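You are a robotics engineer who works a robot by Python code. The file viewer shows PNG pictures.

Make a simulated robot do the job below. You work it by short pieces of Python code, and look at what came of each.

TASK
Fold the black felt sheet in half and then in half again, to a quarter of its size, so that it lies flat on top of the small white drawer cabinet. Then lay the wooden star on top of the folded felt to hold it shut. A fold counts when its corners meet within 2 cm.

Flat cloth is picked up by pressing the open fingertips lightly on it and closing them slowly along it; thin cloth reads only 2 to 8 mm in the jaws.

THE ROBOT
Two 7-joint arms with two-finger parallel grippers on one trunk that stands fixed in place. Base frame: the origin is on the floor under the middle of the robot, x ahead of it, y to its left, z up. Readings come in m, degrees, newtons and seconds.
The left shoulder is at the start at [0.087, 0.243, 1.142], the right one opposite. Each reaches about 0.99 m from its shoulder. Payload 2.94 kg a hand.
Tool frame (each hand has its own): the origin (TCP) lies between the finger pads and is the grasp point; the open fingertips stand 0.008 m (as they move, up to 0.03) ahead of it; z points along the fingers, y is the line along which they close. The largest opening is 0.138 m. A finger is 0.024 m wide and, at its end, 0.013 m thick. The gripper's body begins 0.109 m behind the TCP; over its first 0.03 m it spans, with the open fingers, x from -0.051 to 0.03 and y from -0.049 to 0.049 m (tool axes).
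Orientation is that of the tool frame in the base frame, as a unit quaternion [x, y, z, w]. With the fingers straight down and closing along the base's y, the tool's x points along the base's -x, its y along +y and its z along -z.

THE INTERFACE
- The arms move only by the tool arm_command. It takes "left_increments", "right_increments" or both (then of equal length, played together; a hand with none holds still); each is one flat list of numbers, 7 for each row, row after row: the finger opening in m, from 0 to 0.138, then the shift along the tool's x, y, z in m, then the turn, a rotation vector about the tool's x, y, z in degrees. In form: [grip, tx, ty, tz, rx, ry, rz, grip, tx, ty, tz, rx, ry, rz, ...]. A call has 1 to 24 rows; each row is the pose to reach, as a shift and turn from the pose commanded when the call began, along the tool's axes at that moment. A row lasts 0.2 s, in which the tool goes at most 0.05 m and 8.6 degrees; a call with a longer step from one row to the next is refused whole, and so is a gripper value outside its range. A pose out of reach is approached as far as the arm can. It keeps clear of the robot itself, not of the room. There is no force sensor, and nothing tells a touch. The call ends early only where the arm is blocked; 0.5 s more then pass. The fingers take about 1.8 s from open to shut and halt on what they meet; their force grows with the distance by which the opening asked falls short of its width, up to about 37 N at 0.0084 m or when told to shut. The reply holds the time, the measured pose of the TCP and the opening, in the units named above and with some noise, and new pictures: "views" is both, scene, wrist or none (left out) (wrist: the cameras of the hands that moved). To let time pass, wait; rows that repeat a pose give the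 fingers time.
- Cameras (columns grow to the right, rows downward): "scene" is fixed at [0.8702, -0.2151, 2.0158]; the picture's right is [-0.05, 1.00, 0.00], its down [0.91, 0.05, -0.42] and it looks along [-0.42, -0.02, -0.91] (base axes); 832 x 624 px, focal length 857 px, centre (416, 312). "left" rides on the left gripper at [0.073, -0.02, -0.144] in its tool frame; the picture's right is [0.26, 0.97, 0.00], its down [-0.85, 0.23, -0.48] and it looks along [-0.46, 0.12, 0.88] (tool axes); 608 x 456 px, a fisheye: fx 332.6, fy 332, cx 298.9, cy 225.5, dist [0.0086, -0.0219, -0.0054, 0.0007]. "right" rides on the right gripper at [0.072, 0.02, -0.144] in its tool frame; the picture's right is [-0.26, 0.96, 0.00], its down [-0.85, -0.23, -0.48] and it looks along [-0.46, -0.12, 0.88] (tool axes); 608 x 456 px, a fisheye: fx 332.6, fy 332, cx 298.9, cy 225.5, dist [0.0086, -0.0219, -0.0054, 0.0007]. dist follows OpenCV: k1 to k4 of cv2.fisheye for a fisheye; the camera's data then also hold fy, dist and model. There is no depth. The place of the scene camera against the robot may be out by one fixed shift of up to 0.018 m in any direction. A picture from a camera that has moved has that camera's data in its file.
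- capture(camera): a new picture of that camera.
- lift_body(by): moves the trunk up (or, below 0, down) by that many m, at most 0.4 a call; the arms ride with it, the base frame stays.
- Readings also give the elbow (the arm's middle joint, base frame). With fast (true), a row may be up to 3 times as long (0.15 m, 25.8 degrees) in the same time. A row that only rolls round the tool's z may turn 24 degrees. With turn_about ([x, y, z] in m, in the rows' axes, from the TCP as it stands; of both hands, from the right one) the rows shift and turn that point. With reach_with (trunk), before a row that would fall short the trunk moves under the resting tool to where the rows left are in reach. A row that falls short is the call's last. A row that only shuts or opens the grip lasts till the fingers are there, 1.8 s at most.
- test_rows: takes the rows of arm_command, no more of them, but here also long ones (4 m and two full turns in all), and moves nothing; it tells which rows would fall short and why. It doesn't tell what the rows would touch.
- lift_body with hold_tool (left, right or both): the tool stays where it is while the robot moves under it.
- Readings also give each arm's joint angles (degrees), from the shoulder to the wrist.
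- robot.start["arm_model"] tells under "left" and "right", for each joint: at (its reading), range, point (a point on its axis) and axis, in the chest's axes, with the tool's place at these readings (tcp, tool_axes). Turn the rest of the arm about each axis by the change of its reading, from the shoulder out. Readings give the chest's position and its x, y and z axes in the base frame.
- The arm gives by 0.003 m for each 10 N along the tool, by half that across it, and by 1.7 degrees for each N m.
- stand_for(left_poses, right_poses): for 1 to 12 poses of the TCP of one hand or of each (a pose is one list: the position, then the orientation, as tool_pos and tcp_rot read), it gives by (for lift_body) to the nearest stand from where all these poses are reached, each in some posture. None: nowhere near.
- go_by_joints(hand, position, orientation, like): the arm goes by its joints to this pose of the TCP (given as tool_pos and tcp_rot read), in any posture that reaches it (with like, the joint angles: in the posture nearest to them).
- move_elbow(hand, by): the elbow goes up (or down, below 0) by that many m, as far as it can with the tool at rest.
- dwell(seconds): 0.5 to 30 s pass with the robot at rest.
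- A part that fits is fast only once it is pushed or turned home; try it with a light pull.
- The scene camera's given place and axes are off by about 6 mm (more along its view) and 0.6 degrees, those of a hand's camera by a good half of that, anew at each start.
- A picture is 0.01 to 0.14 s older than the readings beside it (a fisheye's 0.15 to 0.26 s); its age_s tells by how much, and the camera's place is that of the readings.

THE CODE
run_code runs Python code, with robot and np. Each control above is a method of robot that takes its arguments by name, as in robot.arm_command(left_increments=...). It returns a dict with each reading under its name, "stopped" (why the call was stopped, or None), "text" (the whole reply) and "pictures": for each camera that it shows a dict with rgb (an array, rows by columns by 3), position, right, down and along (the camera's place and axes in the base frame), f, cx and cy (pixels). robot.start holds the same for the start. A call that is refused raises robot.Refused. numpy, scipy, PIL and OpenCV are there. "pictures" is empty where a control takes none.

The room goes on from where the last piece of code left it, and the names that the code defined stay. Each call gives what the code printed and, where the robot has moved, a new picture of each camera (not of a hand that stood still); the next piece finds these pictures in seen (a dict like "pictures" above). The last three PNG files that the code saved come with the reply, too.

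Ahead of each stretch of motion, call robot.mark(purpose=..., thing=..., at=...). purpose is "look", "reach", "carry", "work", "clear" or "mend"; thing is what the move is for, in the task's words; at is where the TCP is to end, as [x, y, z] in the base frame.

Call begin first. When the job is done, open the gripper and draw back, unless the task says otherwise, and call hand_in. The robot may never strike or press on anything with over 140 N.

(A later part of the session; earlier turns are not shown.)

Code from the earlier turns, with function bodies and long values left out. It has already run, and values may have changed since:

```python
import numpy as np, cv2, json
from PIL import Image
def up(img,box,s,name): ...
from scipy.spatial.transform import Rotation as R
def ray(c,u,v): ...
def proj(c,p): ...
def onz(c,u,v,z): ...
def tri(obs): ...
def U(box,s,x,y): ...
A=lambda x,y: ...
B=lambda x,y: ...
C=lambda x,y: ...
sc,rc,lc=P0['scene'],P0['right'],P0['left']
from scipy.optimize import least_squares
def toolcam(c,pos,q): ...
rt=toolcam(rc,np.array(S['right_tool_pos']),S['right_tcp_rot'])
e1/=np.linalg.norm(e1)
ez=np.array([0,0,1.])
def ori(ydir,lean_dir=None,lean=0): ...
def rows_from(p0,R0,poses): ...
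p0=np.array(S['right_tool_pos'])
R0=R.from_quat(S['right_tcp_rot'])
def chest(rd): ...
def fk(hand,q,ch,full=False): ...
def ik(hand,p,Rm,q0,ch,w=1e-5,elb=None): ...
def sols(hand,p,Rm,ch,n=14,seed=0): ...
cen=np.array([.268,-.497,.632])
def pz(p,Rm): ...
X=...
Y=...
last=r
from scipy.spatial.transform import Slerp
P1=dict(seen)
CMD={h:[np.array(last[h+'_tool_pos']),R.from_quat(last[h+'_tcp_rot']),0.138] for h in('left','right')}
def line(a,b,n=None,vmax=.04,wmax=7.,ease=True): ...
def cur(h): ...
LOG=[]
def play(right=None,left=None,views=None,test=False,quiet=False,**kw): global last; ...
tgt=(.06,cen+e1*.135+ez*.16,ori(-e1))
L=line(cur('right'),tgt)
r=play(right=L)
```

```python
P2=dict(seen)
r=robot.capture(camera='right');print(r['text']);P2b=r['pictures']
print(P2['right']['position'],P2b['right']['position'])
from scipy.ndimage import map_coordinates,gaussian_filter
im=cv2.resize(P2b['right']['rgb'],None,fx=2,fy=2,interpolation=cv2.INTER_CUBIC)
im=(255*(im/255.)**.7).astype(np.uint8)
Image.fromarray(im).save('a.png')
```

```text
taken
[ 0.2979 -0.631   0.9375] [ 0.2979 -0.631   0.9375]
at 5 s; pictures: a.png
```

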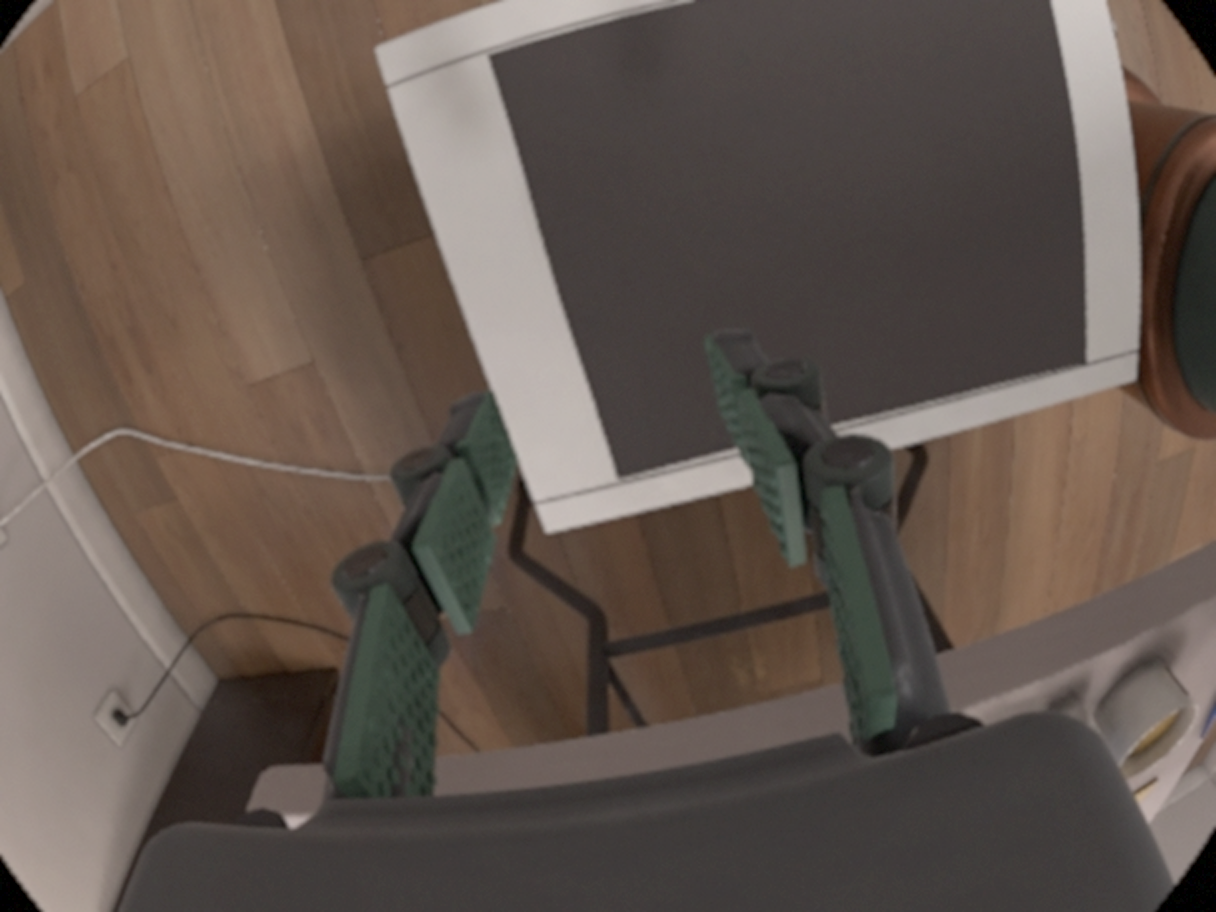

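```python
def projN(c,P):
    q=np.atleast_2d(P)-c['position']; x,y,z=q@c['right'],q@c['down'],q@c['along']
    if c.get('model')=='fisheye':
        r=np.hypot(x,y); t=np.arctan2(r,z); k=c['dist']
        td=t*(1+k[0]*t**2+k[1]*t**4+k[2]*t**6+k[3]*t**8)
        return np.c_[c['cx']+c['f']*td*x/r,c['cy']+c['fy']*td*y/r]
    return np.c_[c['cx']+c['f']*x/z,c['cy']+c['f']*y/z]
def corr(c,x):
    M=np.c_[c['right'],c['down'],c['along']];d=dict(c)
    d['position']=np.array(c['position'])+M@x[:3]
    M2=M@R.from_rotvec(x[3:6]).as_matrix()
    d['right'],d['down'],d['along']=M2.T
    return d
def rectc(x,z):
    a=np.array([np.cos(x[2]),np.sin(x[2]),0]);b=np.array([-a[1],a[0],0]);c=np.array([x[0],x[1],z])
    return [c+a*x[3]/2-b*x[4]/2,c+a*x[3]/2+b*x[4]/2,c-a*x[3]/2+b*x[4]/2,c-a*x[3]/2-b*x[4]/2] # farR,farL,nearL,nearR
def edgepts(c,pa,pb,uva,uvb,sign,rng=4,n=30,thr=8):
    # edge between picture points uva,uvb (a great circle); sign: +1 brighter to the left of the run
    g=gaussian_filter(c['rgb'].astype(float).mean(2),.5)
    o,da=ray(c,*uva);o,db=ray(c,*uvb);out=[]
    for t in np.linspace(.06,.94,n):
        p=projN(c,o+da*(1-t)+db*t)[0];p2=projN(c,o+da*(1-t-.01)+db*(t+.01))[0]
        tg=(p2-p)/np.linalg.norm(p2-p);nn=np.array([tg[1],-tg[0]])
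        s=np.arange(-rng,rng+.01,.1);xy=p+s[:,None]*nn
        if xy.min()<1 or xy[:,0].max()>g.shape[1]-2 or xy[:,1].max()>g.shape[0]-2: continue
        v=map_coordinates(g,[xy[:,1],xy[:,0]],order=3,prefilter=False);dv=sign*np.gradient(v,s);i=np.argmax(dv)
        if dv[i]<thr or i<3 or i>len(s)-4: continue
        out.append(xy[i])
    return np.array(out)
H=lambda x,y:U((0,0),2,x,y)
# corner observations: (view,cam id,object,corner,uv)
views={'s':(sc,0),'r0':(rc,1),'r2':(P2b['right'],1),'l0':(lc,2),'l1':(P1['left'],2)}
Bl=lambda x,y:U((0,0),4,x,y)
obs=[('s',0,0,A(61,452)),('s',0,1,A(341,788)),('s',0,2,A(869,353)),('s',0,3,A(579,60)),('s',1,0,A(152,425)),('s',1,1,A(385,696)),('s',1,2,A(781,378)),('s',1,3,A(543,133)),
('r0',0,0,B(99,384)),('r0',0,1,B(565,625)),('r0',1,0,B(173,318)),('r0',1,1,B(569,525)),('r0',1,2,B(889,37)),
('r2',0,0,H(375,47)),('r2',0,1,H(547,533)),('r2',0,2,H(1137,381)),('r2',1,0,H(489,55)),('r2',1,1,H(618,477)),('r2',1,2,H(1087,363)),
('l0',0,1,Bl(105,277)),('l0',1,1,Bl(140,160)),('l0',1,0,Bl(68,8)),('l0',0,0,Bl(14,82))]
obs=obs[:-2]
x0=np.r_[np.zeros(18),.268,-.497,-.79,.392,.27,.268,-.497,-.79,.294,.222,.632]
def model(x): return [rectc(x[18:23],x[28]),rectc(x[23:28],x[28]+.0015)]
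def pri(x): return np.r_[x[0:3]/.011,x[3:6]/np.radians(.4),x[6:9]/.002,x[9:12]/np.radians(.25),x[12:15]/.002,x[15:18]/np.radians(.25)]
def res(x):
    M=model(x);r=[]
    for v,o,k,uv in obs:
        c,i=views[v];r+=list((projN(corr(c,x[6*i:6*i+6]),M[o][k])[0]-uv)/.6)
    return np.r_[r,pri(x)]
s=least_squares(res,x0,x_scale=.01);xs=s.x;cov=np.linalg.inv(s.jac.T@s.jac)
print(xs[:18].reshape(3,6),xs[18:],np.sqrt(np.diag(cov))[18:]);print(s.fun.round(1))
```

```text
[[-0.0006  0.0033 -0.0133 -0.0023 -0.0053  0.0081]
 [-0.0022 -0.0004  0.0007  0.0038 -0.004  -0.0033]
 [-0.0008  0.0008 -0.     -0.0014 -0.0017 -0.0028]] [ 0.269  -0.5086 -0.7861  0.3985  0.278   0.2691 -0.5088 -0.7919  0.2978  0.2277  0.6202] [0.0013 0.0012 0.0039 0.0023 0.0016 0.0012 0.0012 0.004  0.0016 0.0013 0.0026]
[-0.7 -0.9  0.9  0.1  0.9  0.3 -0.3  0.8  0.4 -0.4 -0.6  0.7 -0.6 -0.3 -0.1 -0.3  0.1  0.6 -0.6 -1.   0.3 -0.2  0.1  0.3 -0.3 -0.8 -0.3  0.3 -0.1 -0.2  0.2
  0.3  0.6 -0.1 -0.1  0.4 -0.3 -0.1 -0.2 -0.6 -0.   0.8 -0.1  0.3 -1.2 -0.3 -0.8  1.2 -1.1 -0.2  0.3  0.9 -0.9 -0.8 -0.4  0.4 -0.  -0.3 -0.4 -0.6]
at 5 s; pictures: none, as the robot has not moved
```

```python
def enh(img,box,s,name,g=.6):
    x0,y0,x1,y1=box
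    im=cv2.resize(img[y0:y1,x0:x1],None,fx=s,fy=s,interpolation=cv2.INTER_CUBIC)
    Image.fromarray((255*(im/255.)**g).astype(np.uint8)).save(name)
enh(P2b['right']['rgb'],(190,150,430,330),5,'a.png')
enh(rc['rgb'],(120,210,220,320),8,'b.png')
enh(rc['rgb'],(415,145,515,255),8,'c.png')
```

```text
at 5 s; pictures: a.png, b.png, c.png
```

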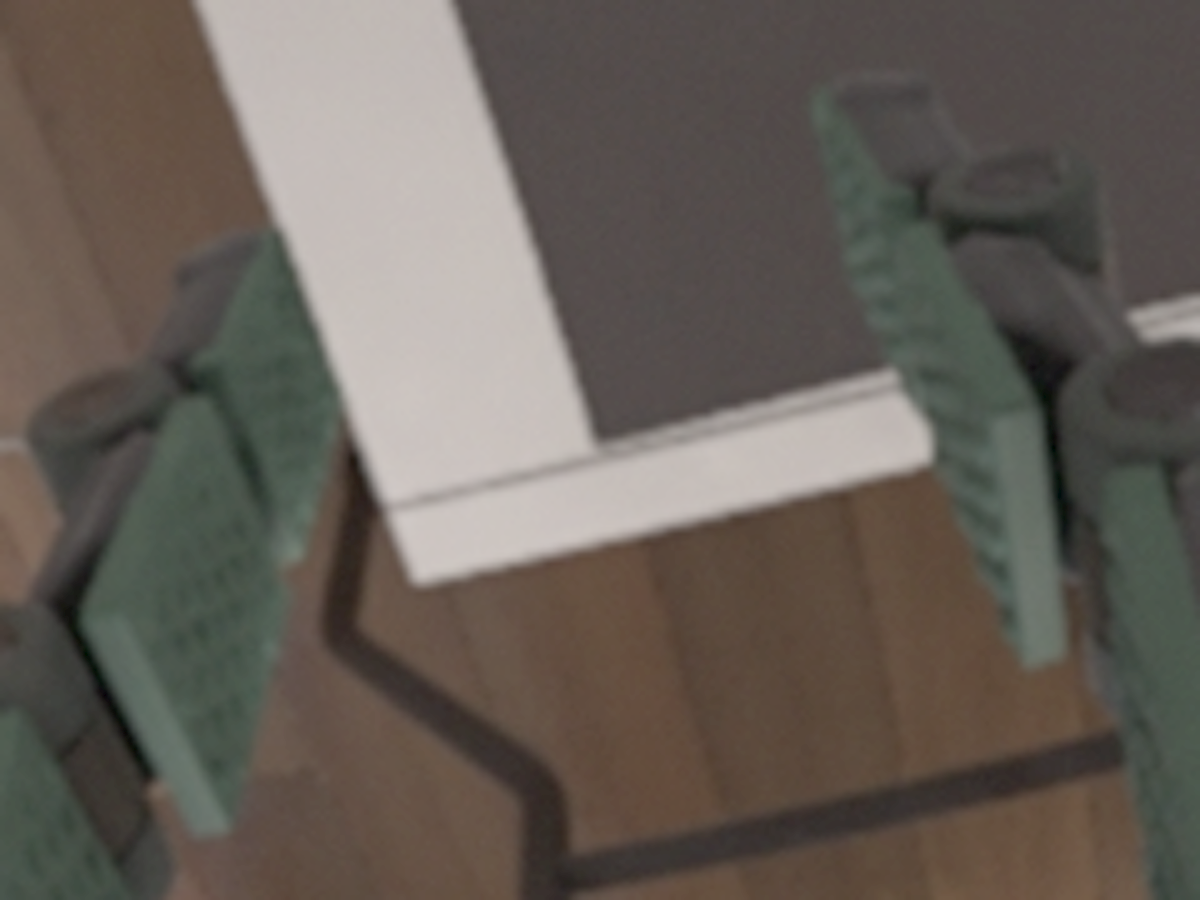

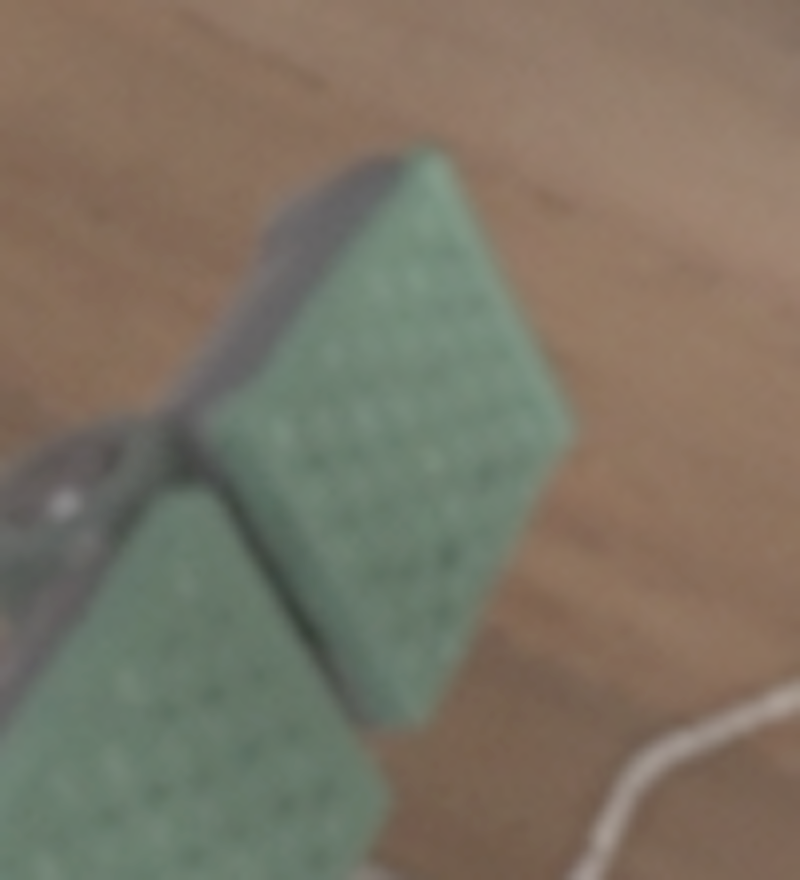

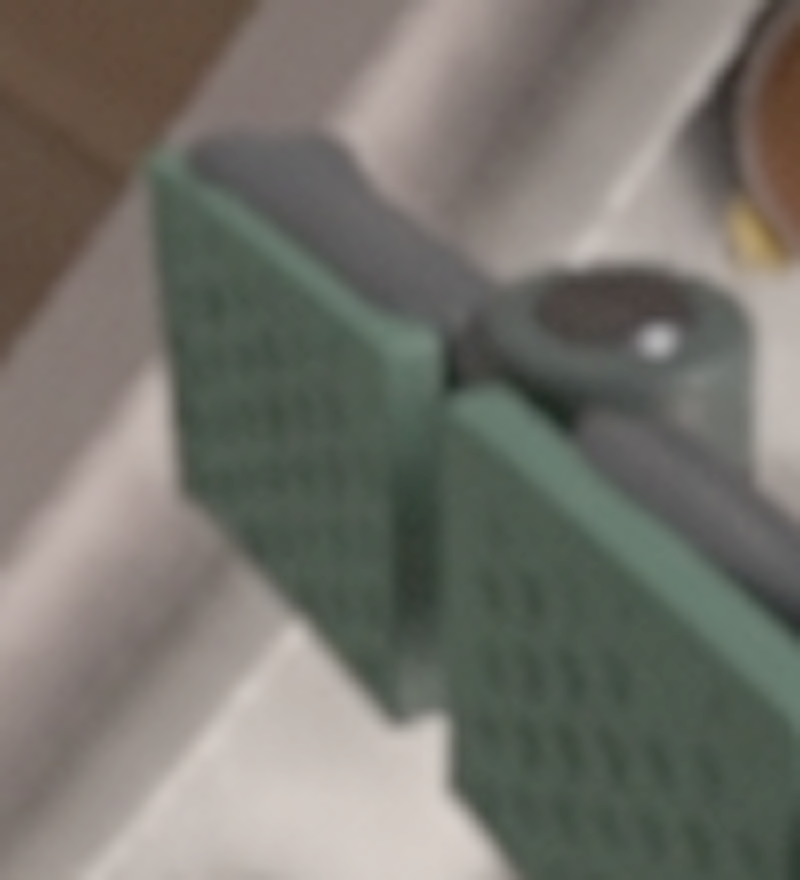

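```python
tb=lambda x,y:U((120,210),8,x,y);tc=lambda x,y:U((415,145),8,x,y);ta=lambda x,y:U((190,150),5,x,y)
def onpl(c,uv,ax,val):
    o,d=ray(c,*uv);return o+d*(val-o[ax])/d[ax]
for nm,c in(('nominal',rt),('corr',corr(rt,xs[6:12]))):
    print(nm)
    for uv,x in((tb(445,150),.011),(tb(578,430),-.011),(tc(150,165),.011),(tc(182,495),-.011),(ta(275,228),.011),(ta(812,92),.011)):
        print(onpl(c,uv,0,x),onpl(c,uv,2,.008))
```

```text
nominal
[ 0.011  -0.0659  0.0056] [ 0.01   -0.0673  0.008 ]
[-0.011  -0.0648  0.0031] [-0.0138 -0.0677  0.008 ]
[0.011  0.0714 0.0043] [0.0095 0.0727 0.008 ]
[-0.011   0.0708  0.0022] [-0.0143  0.0728  0.008 ]
[ 0.011  -0.0285  0.0264] [ 0.0177 -0.0233  0.008 ]
[0.011  0.0329 0.0263] [0.0177 0.0315 0.008 ]
corr
[ 0.011  -0.0704  0.0094] [ 0.0116 -0.0696  0.008 ]
[-0.011  -0.0688  0.0062] [-0.012  -0.0698  0.008 ]
[0.011  0.0699 0.009 ] [0.0114 0.0696 0.008 ]
[-0.011  0.069  0.006] [-0.0121  0.0697  0.008 ]
[ 0.011  -0.0324  0.0313] [ 0.0193 -0.0257  0.008 ]
[0.011  0.0304 0.0316] [0.0194 0.0287 0.008 ]
at 5 s; pictures: none, as the robot has not moved
```

```python
tipobs=[(tb(445,150),[.012,-.0695,.008]),(tb(578,430),[-.012,-.0695,.008]),(tc(150,165),[.012,.0695,.008]),(tc(182,495),[-.012,.0695,.008])]
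def res2(x):
    c=corr(rt,x[6:12])
    return np.r_[res(x),np.concatenate([(projN(c,p)[0]-uv)/1.2 for uv,p in tipobs])]
s=least_squares(res2,xs,x_scale=.01);xs=s.x;print(xs[18:])
fc=np.array([xs[23],xs[24],xs[28]]);e1=np.array([np.cos(xs[25]),np.sin(xs[25]),0]);e2=np.array([-e1[1],e1[0],0]);FL,FW=xs[26],xs[27]
def sync(h): CMD[h][0]=np.array(last[h+'_tool_pos']);CMD[h][1]=R.from_quat(last[h+'_tcp_rot'])
sync('right')
G=.054
g1=fc+e1*(FL/2+.003-G/2)
robot.mark(purpose='reach',thing='black felt sheet',at=[float(v) for v in g1+ez*.029])
r=play(right=line(cur('right'),(G,g1+ez*.056,ori(-e1)),vmax=.035))
```

```text
[ 0.2689 -0.5087 -0.7858  0.3986  0.2781  0.269  -0.5089 -0.7915  0.2979  0.2278  0.6199]
right t 6.8 pos [ 0.3564 -0.5973  0.6751] err mm [-0.4  0.5 -0.8] rot err [ 0.3  -0.13  0.17] grip 0.0541 q [10.9, 76.9, -54.1, 93.8, 68.7, -47.1, -22.1]
at 7 s; pictures: scene, right
```

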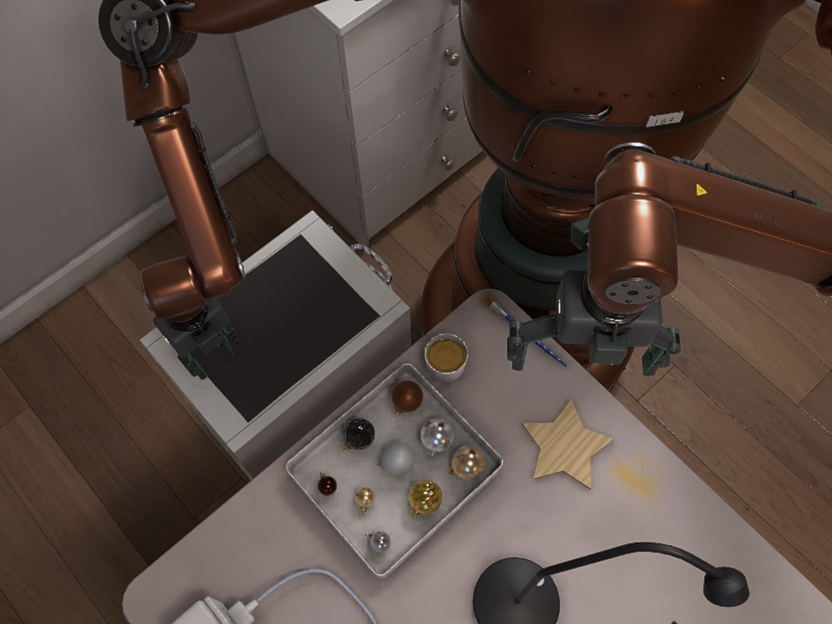

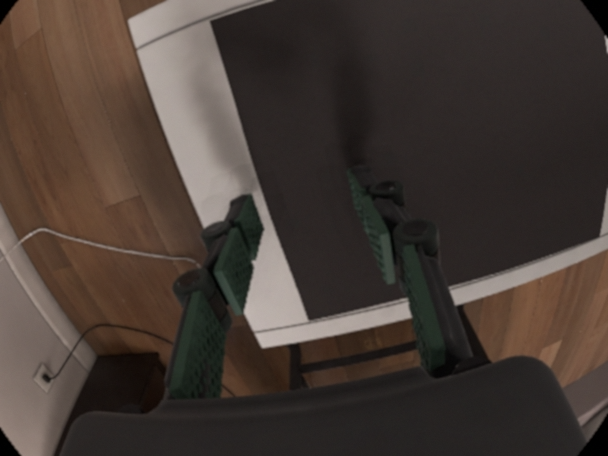

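```python
P3=dict(seen);P3b=robot.capture(camera='right')['pictures']
enh(P3b['right']['rgb'],(100,0,340,120),5,'a.png',.8)
enh(P3b['right']['rgb'],(200,260,380,370),6,'b.png',.8)
enh(P3b['right']['rgb'],(190,140,430,320),5,'c.png',.6)
```

```text
at 7 s; pictures: a.png, b.png, c.png
```

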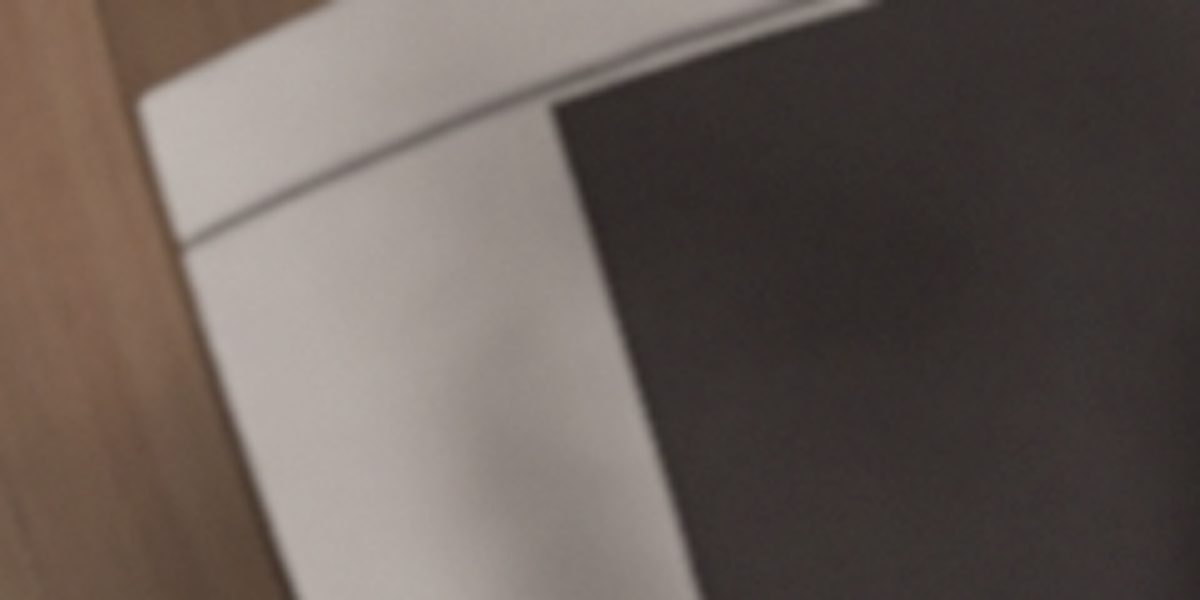

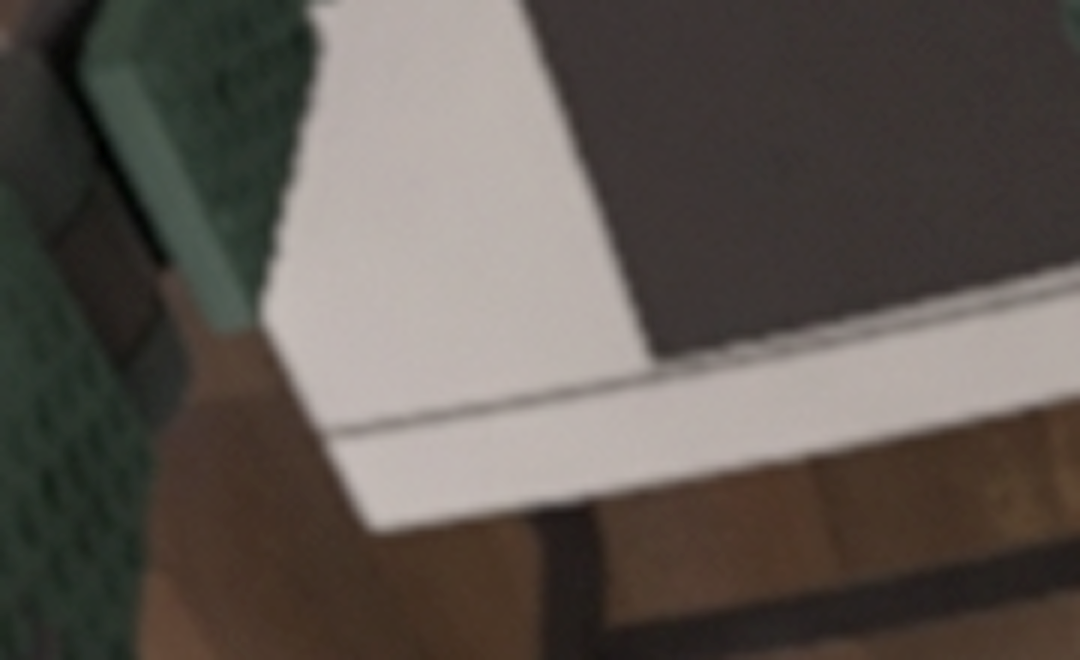

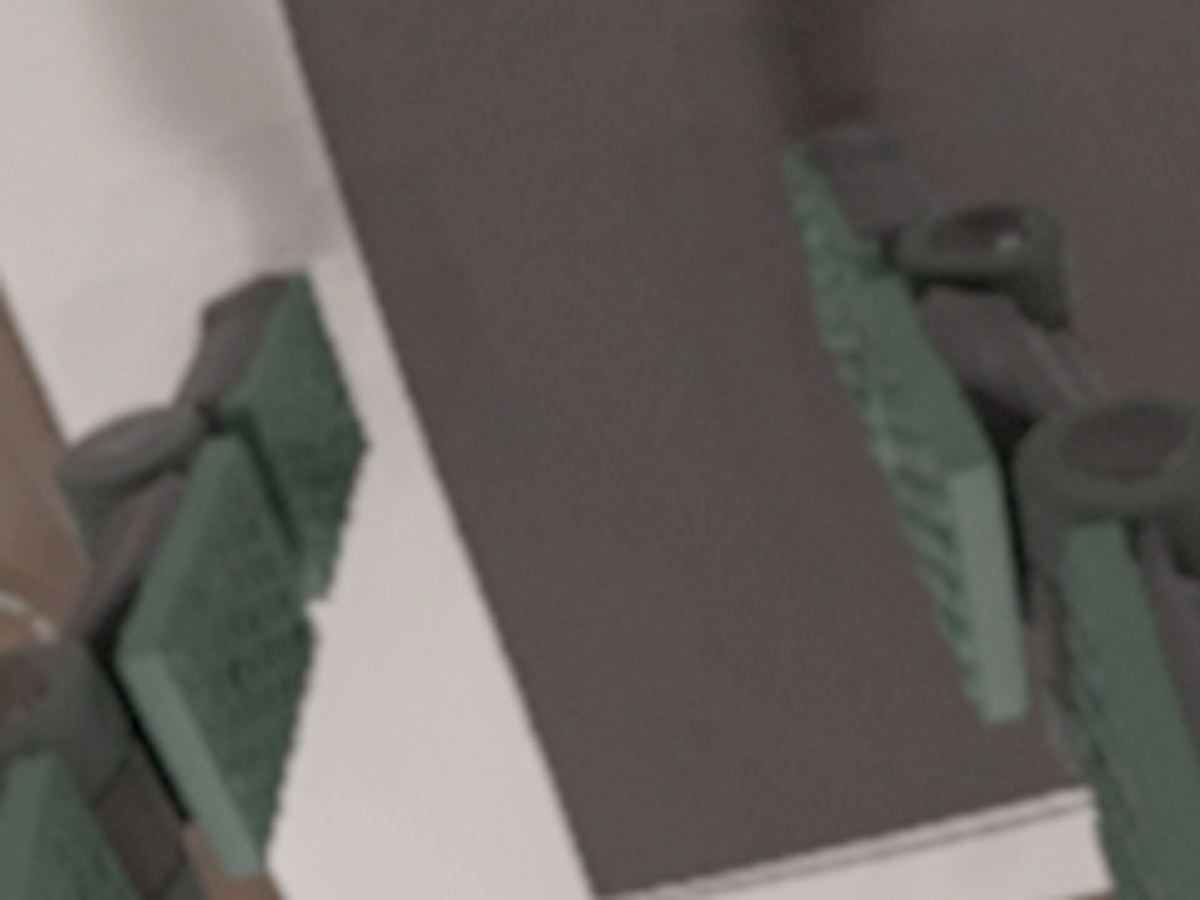

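```python
views['r3']=(P3b['right'],1)
obs+=[('r3',0,0,U((100,0),5,136,98)),('r3',1,0,U((100,0),5,551,104)),('r3',0,1,U((200,260),6,372,535)),('r3',1,1,U((200,260),6,654,364)),('r3',1,2,(602,237))]
s=least_squares(res2,xs,x_scale=.01);xs=s.x;cov=np.linalg.inv(s.jac.T@s.jac)
print(xs[:18].reshape(3,6),xs[18:],np.sqrt(np.diag(cov))[18:]);print(s.fun.round(1))
c=corr(rt,xs[6:12]);tt=lambda x,y:U((190,140),5,x,y)
for uv,x in((tt(305,270),.012),(tt(370,445),-.012),(tt(783,148),.012)): print(onpl(c,uv,0,x))
fc=np.array([xs[23],xs[24],xs[28]]);e1=np.array([np.cos(xs[25]),np.sin(xs[25]),0]);e2=np.array([-e1[1],e1[0],0]);FL,FW=xs[26],xs[27]
def F(p): d=np.array(p)-fc;return np.array([d@e1,d@e2,d[2]])
def W(a,b,h): return fc+e1*a+e2*b+ez*h
print(F(last['right_tool_pos']),FL/2,FW/2,[F(p) for p in model(xs)[0]])
```

```text
[[ 0.0013  0.0039 -0.0126 -0.0012 -0.0077  0.0067]
 [-0.0014  0.0001  0.0014  0.0077 -0.0078 -0.0073]
 [-0.0008  0.0006 -0.0002 -0.0008 -0.002  -0.0024]] [ 0.2682 -0.5107 -0.7843  0.3983  0.279   0.268  -0.5108 -0.789   0.2981  0.2284  0.6192] [0.0006 0.0008 0.0032 0.0014 0.0009 0.0005 0.0007 0.0031 0.001  0.0008 0.001 ]
[-0.7 -1.1  1.   0.3  0.8  0.8 -0.7  0.9  0.4 -0.6 -0.4  0.6 -0.4 -0.5 -0.2 -0.5 -0.1  1.  -0.7  0.1  0.   0.3 -0.1  1.1 -0.7 -0.5 -1.  -1.9 -0.9 -0.9  1.
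  0.3 -0.5 -2.2 -0.6 -0.6  0.9 -1.  -0.2 -0.5 -0.   0.7  0.9  1.5  1.1  1.4  0.9 -0.2  0.4  0.8 -1.   0.7  0.1  0.4 -1.1 -0.2 -1.1  1.  -0.7  0.1  0.7  1.8
 -1.8 -1.7 -0.4  0.3 -0.1 -0.2 -0.5 -0.5 -0.8 -0.7 -0.3 -0.1  0.  -0.6  0.1  0.5]
[ 0.012  -0.0278  0.0285]
[-0.012  -0.0279  0.0302]
[0.012  0.027  0.0296]
[0.1237 0.0018 0.0559] 0.1490524959249 0.11418875538413538 [array([ 0.2   , -0.1383,  0.    ]), array([0.1986, 0.1406, 0.    ]), array([-0.1997,  0.1387,  0.    ]), array([-0.1984, -0.1402,  0.    ])]
at 7 s; pictures: none, as the robot has not moved
```

```python
a1=FL/2+.004-G/2+.001
L=line(cur('right'),(G,W(a1,0,.0295),ori(-e1,e1,1.5)),n=4)
r=play(right=L)
print(F(r['right_tool_pos']))
```

```text
right t 8.0 pos [ 0.3561 -0.6012  0.6498] err mm [-1.4 -0.3  1.1] rot err [ 0.06 -0.47  0.02] grip 0.0541 q [12.1, 73.2, -54.8, 87.9, 71.1, -46.9, -26.6]
[ 0.1263 -0.0012  0.0306]
at 8 s; pictures: scene, right
```

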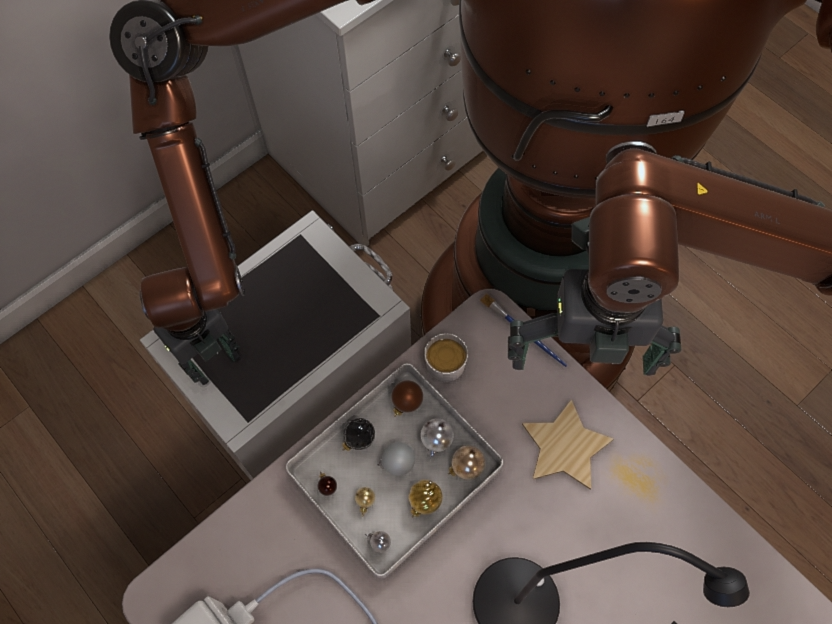

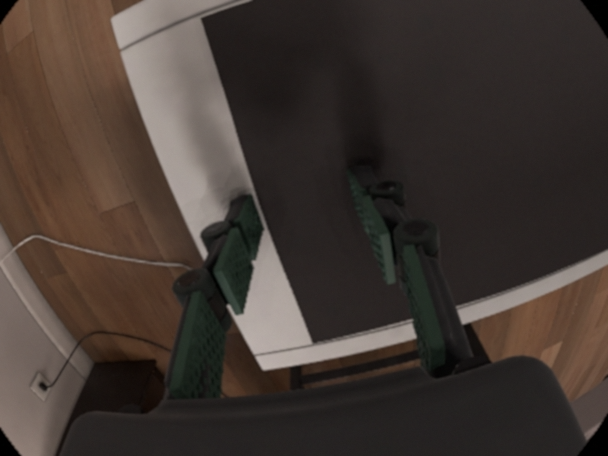

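```python
P4=robot.capture(camera='right')['pictures']
enh(P4['right']['rgb'],(190,130,430,310),5,'c.png',.6)
```

```text
at 8 s; pictures: c.png
```

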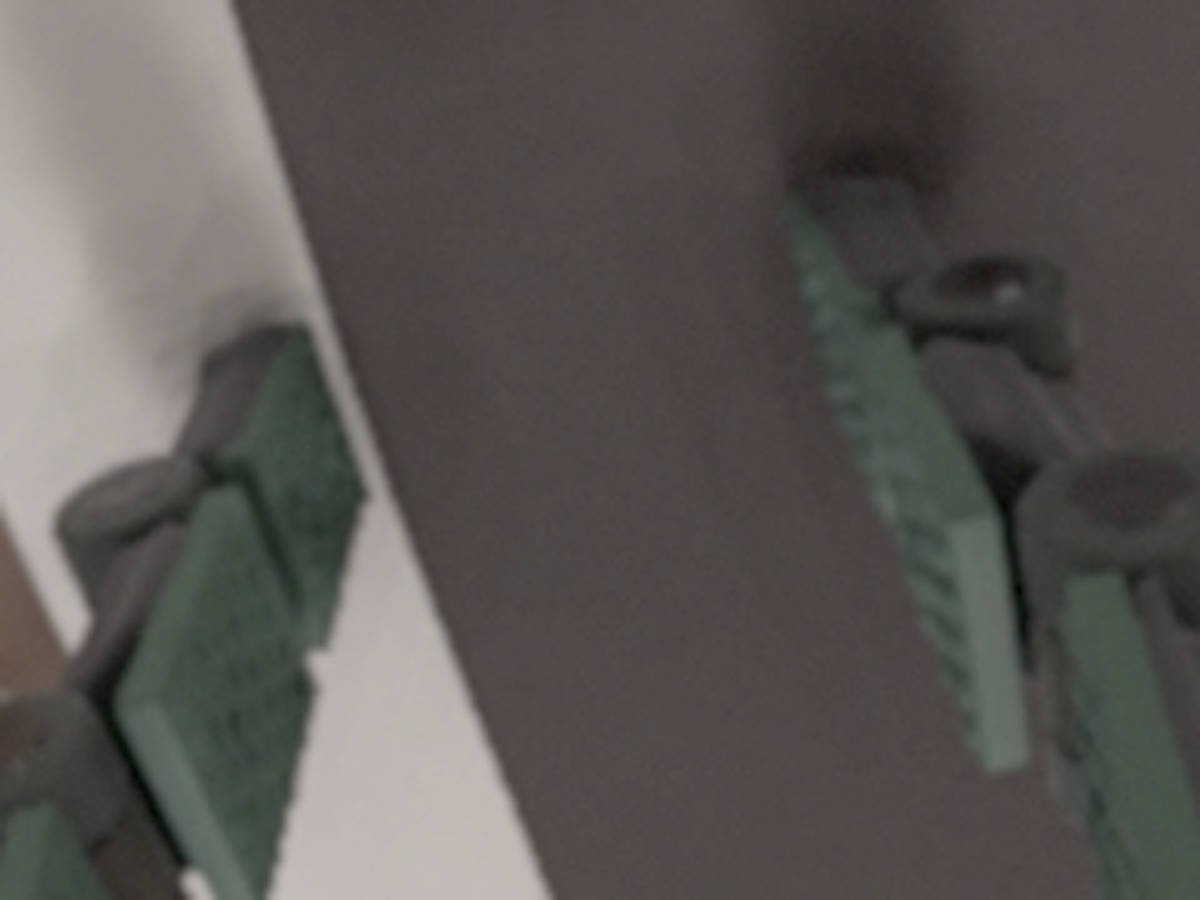

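```python
robot.mark(purpose='work',thing='black felt sheet',at=[float(v) for v in W(a1-G/2,0,.028)])
Rg=ori(-e1,e1,1.5)
L=[(G,W(a1,0,.028),Rg)]
for g in np.linspace(G,.026,8)[1:]: L.append((g,W(a1-(G-g)/2,0,.028),Rg))
r=play(right=L);print(F(r['right_tool_pos']))
P5=robot.capture(camera='right')['pictures']
enh(P5['right']['rgb'],(100,0,500,400),2.5,'c.png',.5)
```

```text
right t 10.0 pos [ 0.3491 -0.5911  0.6505] err mm [ 1.5 -0.1  3.3] rot err [-0.11 -0.05  0.39] grip 0.0254 q [12.0, 74.0, -56.4, 90.4, 69.2, -46.2, -23.8]
[0.1142 0.001  0.0313]
at 10 s; pictures: scene, right, c.png
```

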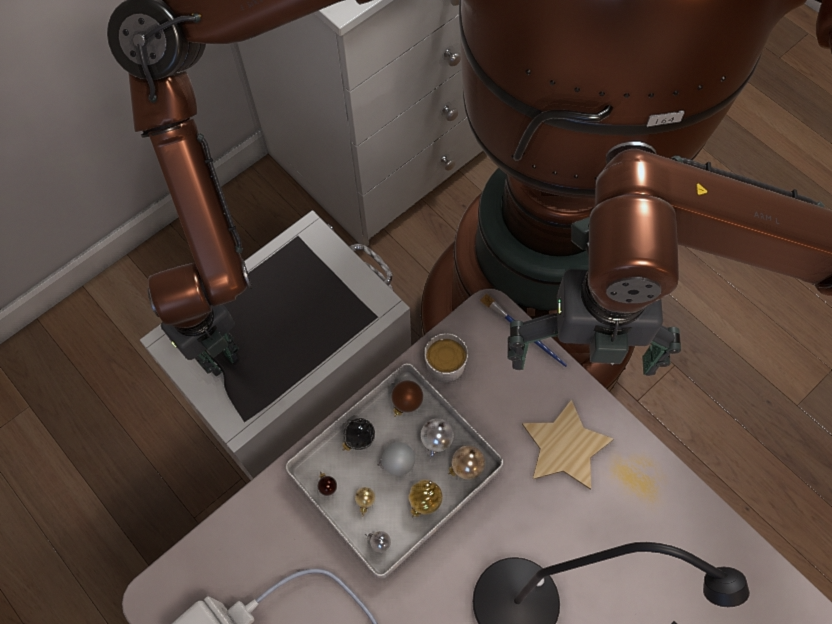

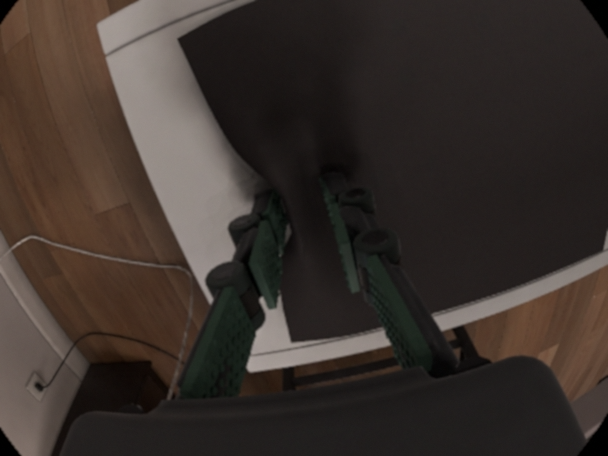

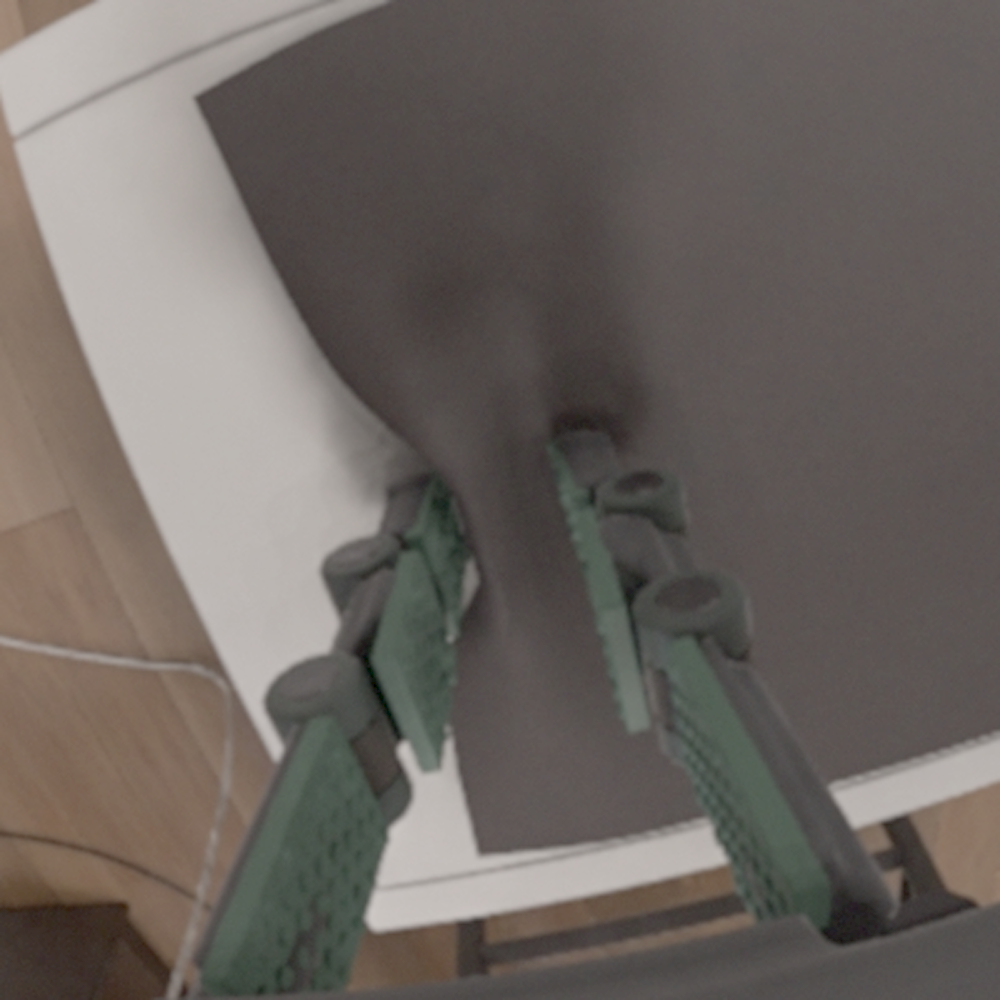

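```python
L=[]
for g in np.linspace(.026,0,7)[1:]: L.append((g,W(a1-(G-max(g,.004))/2,0,.0285),Rg))
L.append(L[-1])
r=play(right=L);print(F(r['right_tool_pos']))
P6=robot.capture(camera='right')['pictures']
enh(P6['right']['rgb'],(100,0,500,400),2.5,'c.png',.5)
```

```text
right t 12.7 pos [ 0.3412 -0.5818  0.6486] err mm [1.3 1.4 0.9] rot err [ 0.02 -0.37  0.38] grip 0.0064 q [10.7, 74.5, -56.4, 92.7, 67.4, -45.5, -21.4]
[0.102  0.0019 0.0294]
at 13 s; pictures: scene, right, c.png
```

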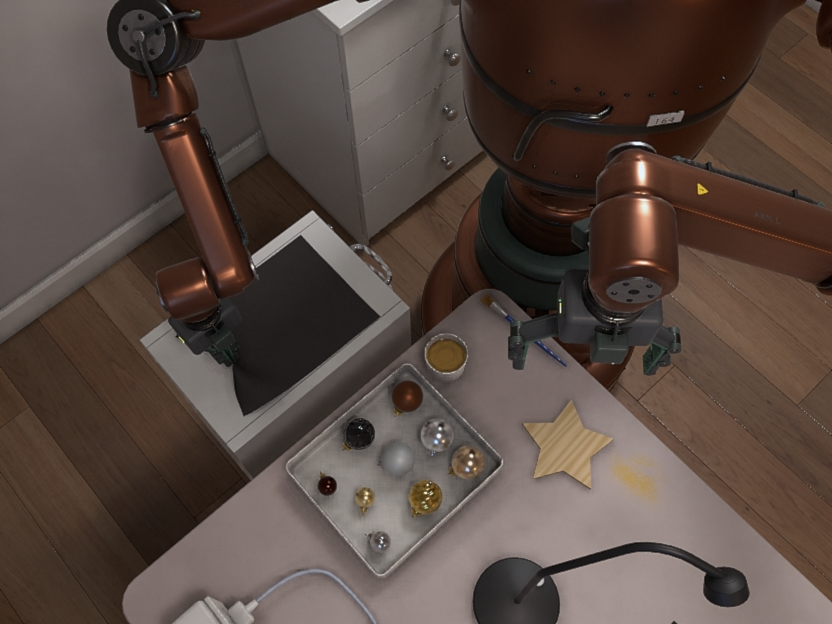

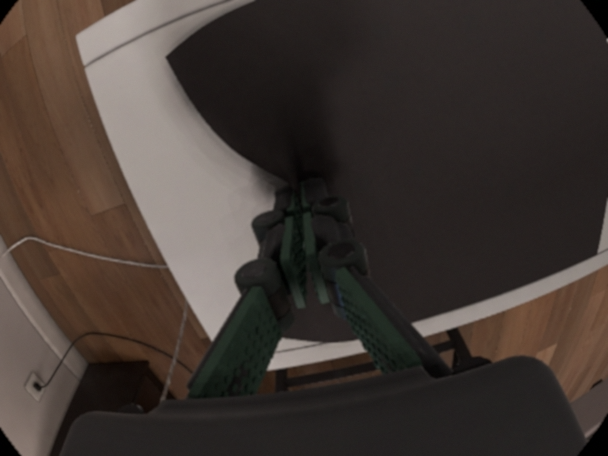

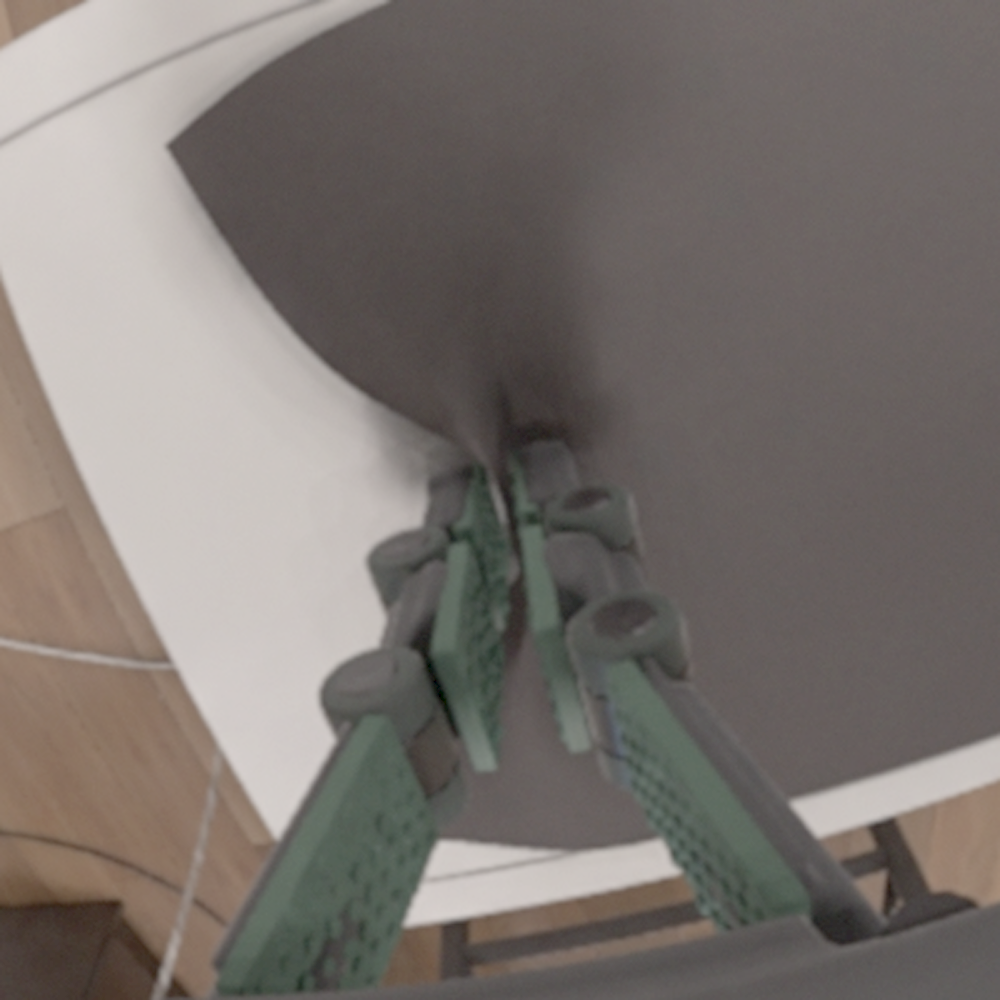

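```python
def tp(tip,Rm,g=0.,d=.029): return (g,np.array(tip)-Rm.apply([0,0,d]),Rm)
robot.mark(purpose='work',thing='black felt sheet',at=[float(v) for v in tp(W(-.099,0,.015),ori(-e1,-e1,42))[1]])
L=[]
for th in(8,18,30,42,53,62):
    t=np.radians(th);L.append(tp(W(.1*np.cos(t),0,.1*np.sin(t)),ori(-e1,-e1,th/62*12-1)))
r=play(right=L);print(F(r['right_tool_pos']))
def look(box=(120,190,440,490),s=3,g=.55,wrist=True):
    global PS,PR
    PS=robot.capture(camera='scene')['pictures']['scene'];enh(PS['rgb'],box,s,'a.png',g)
    if wrist:
        PR=robot.capture(camera='right')['pictures']['right'];enh(PR['rgb'],(0,0,608,456),2,'b.png',.5)
look()
```

```text
right t 14.7 pos [ 0.2961 -0.5389  0.7326] err mm [-1.   1.3 -3.3] rot err [ 0.24 -0.43  0.29] grip 0.0036 q [-6.2, 86.6, -50.0, 119.7, 33.2, -46.0, 12.7]
[0.0398 0.0002 0.1134]
at 16 s; pictures: scene, right, a.png, b.png
```

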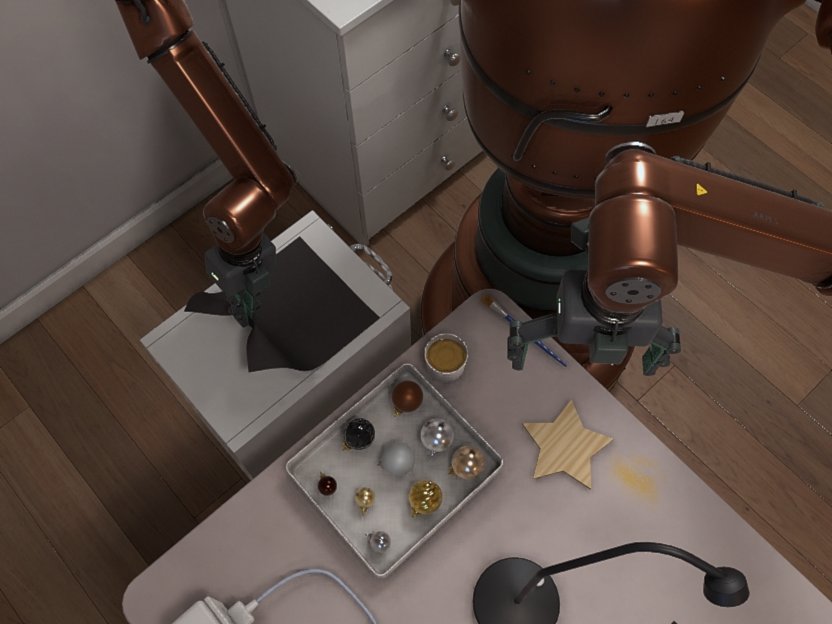

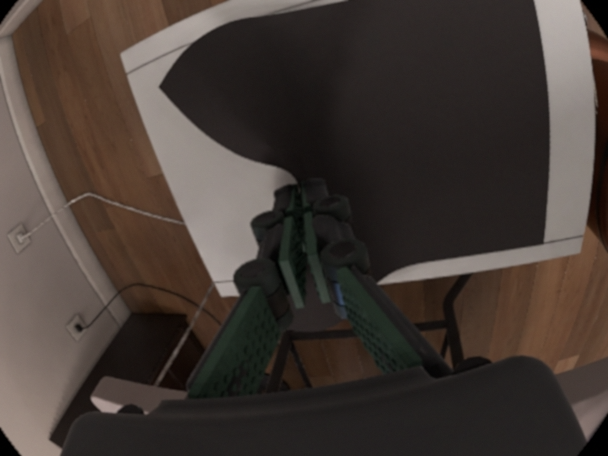

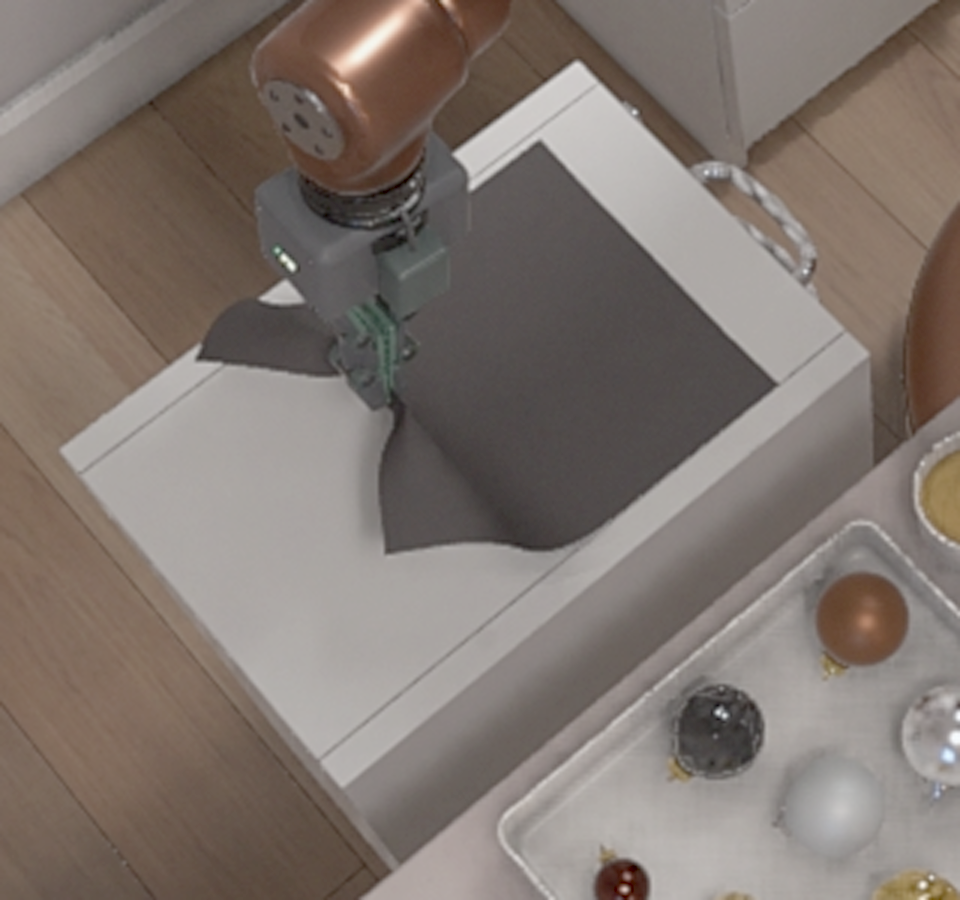

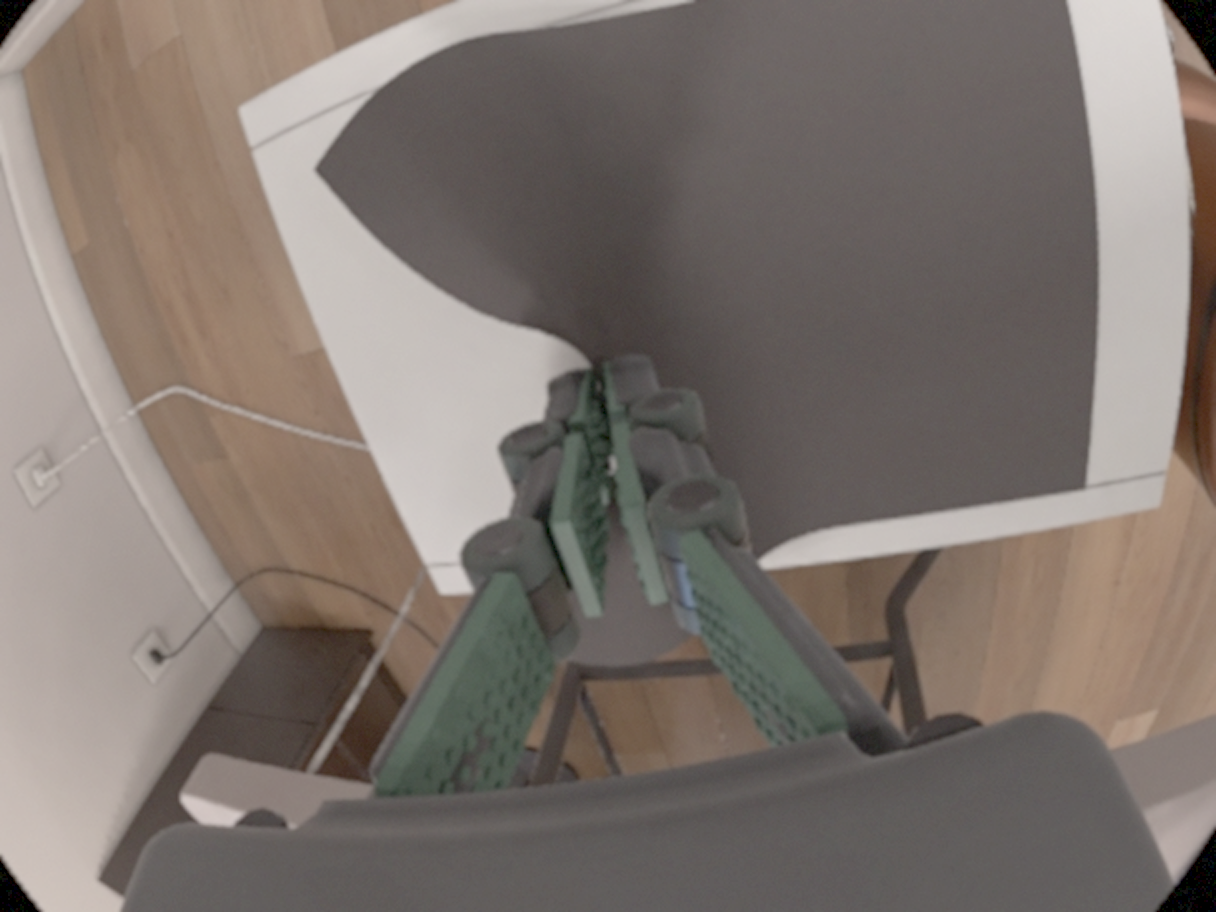

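```python
CS=lambda c:corr(c,xs[0:6]);CR=lambda c:corr(c,xs[6:12]);CL=lambda c:corr(c,xs[12:18])
p,e=tri([(CS(PS),*A(197,358)),(CR(PR),*H(316,168))]);print('far R',F(p),e)
zt=fc[2]
print('near R',F(onz(CS(PS),*A(541,140),zt+.002)),'near L',F(onz(CS(PS),*A(777,384),zt+.002)),F(onz(CR(PR),*H(1086,487),zt+.002)))
for h in(.02,.04,.06,.08): print('far L',F(onz(CS(PS),*A(385,554),zt+h)))
```

```text
far R [ 0.1108 -0.0855  0.0852] [np.float64(0.0003058235511073436), np.float64(0.0003058235511076741)]
near R [-0.1445 -0.1102  0.002 ] near L [-0.1445  0.1164  0.002 ] [-0.1476  0.1188  0.002 ]
far L [0.0978 0.0529 0.02  ]
far L [0.0995 0.0615 0.04  ]
far L [0.1013 0.07   0.06  ]
far L [0.103  0.0785 0.08  ]
at 16 s; pictures: none, as the robot has not moved
```

```python
L=[]
for a,h,ln in((.025,.095,16),(0,.097,22),(-.025,.092,28),(-.048,.080,34),(-.066,.065,39),(-.078,.05,43)):
    L.append(tp(W(a,.002,h),ori(-e1,-e1,ln)))
print(play(right=L+[tp(W(-.1,.002,.015),ori(-e1,-e1,48))],test=True))
r=play(right=L);print(F(r['right_tool_pos']))
look()
```

```text
every row is in reach
right t 20.0 pos [ 0.1988 -0.4389  0.6893] err mm [-1.7  1.1 -1.1] rot err [-0.15 -0.08  0.1 ] grip 0.001 q [-24.7, 57.3, -57.4, 114.3, -38.5, -74.0, 39.1]
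[-0.0997  0.0016  0.0701]
at 21 s; pictures: scene, right, a.png, b.png
```

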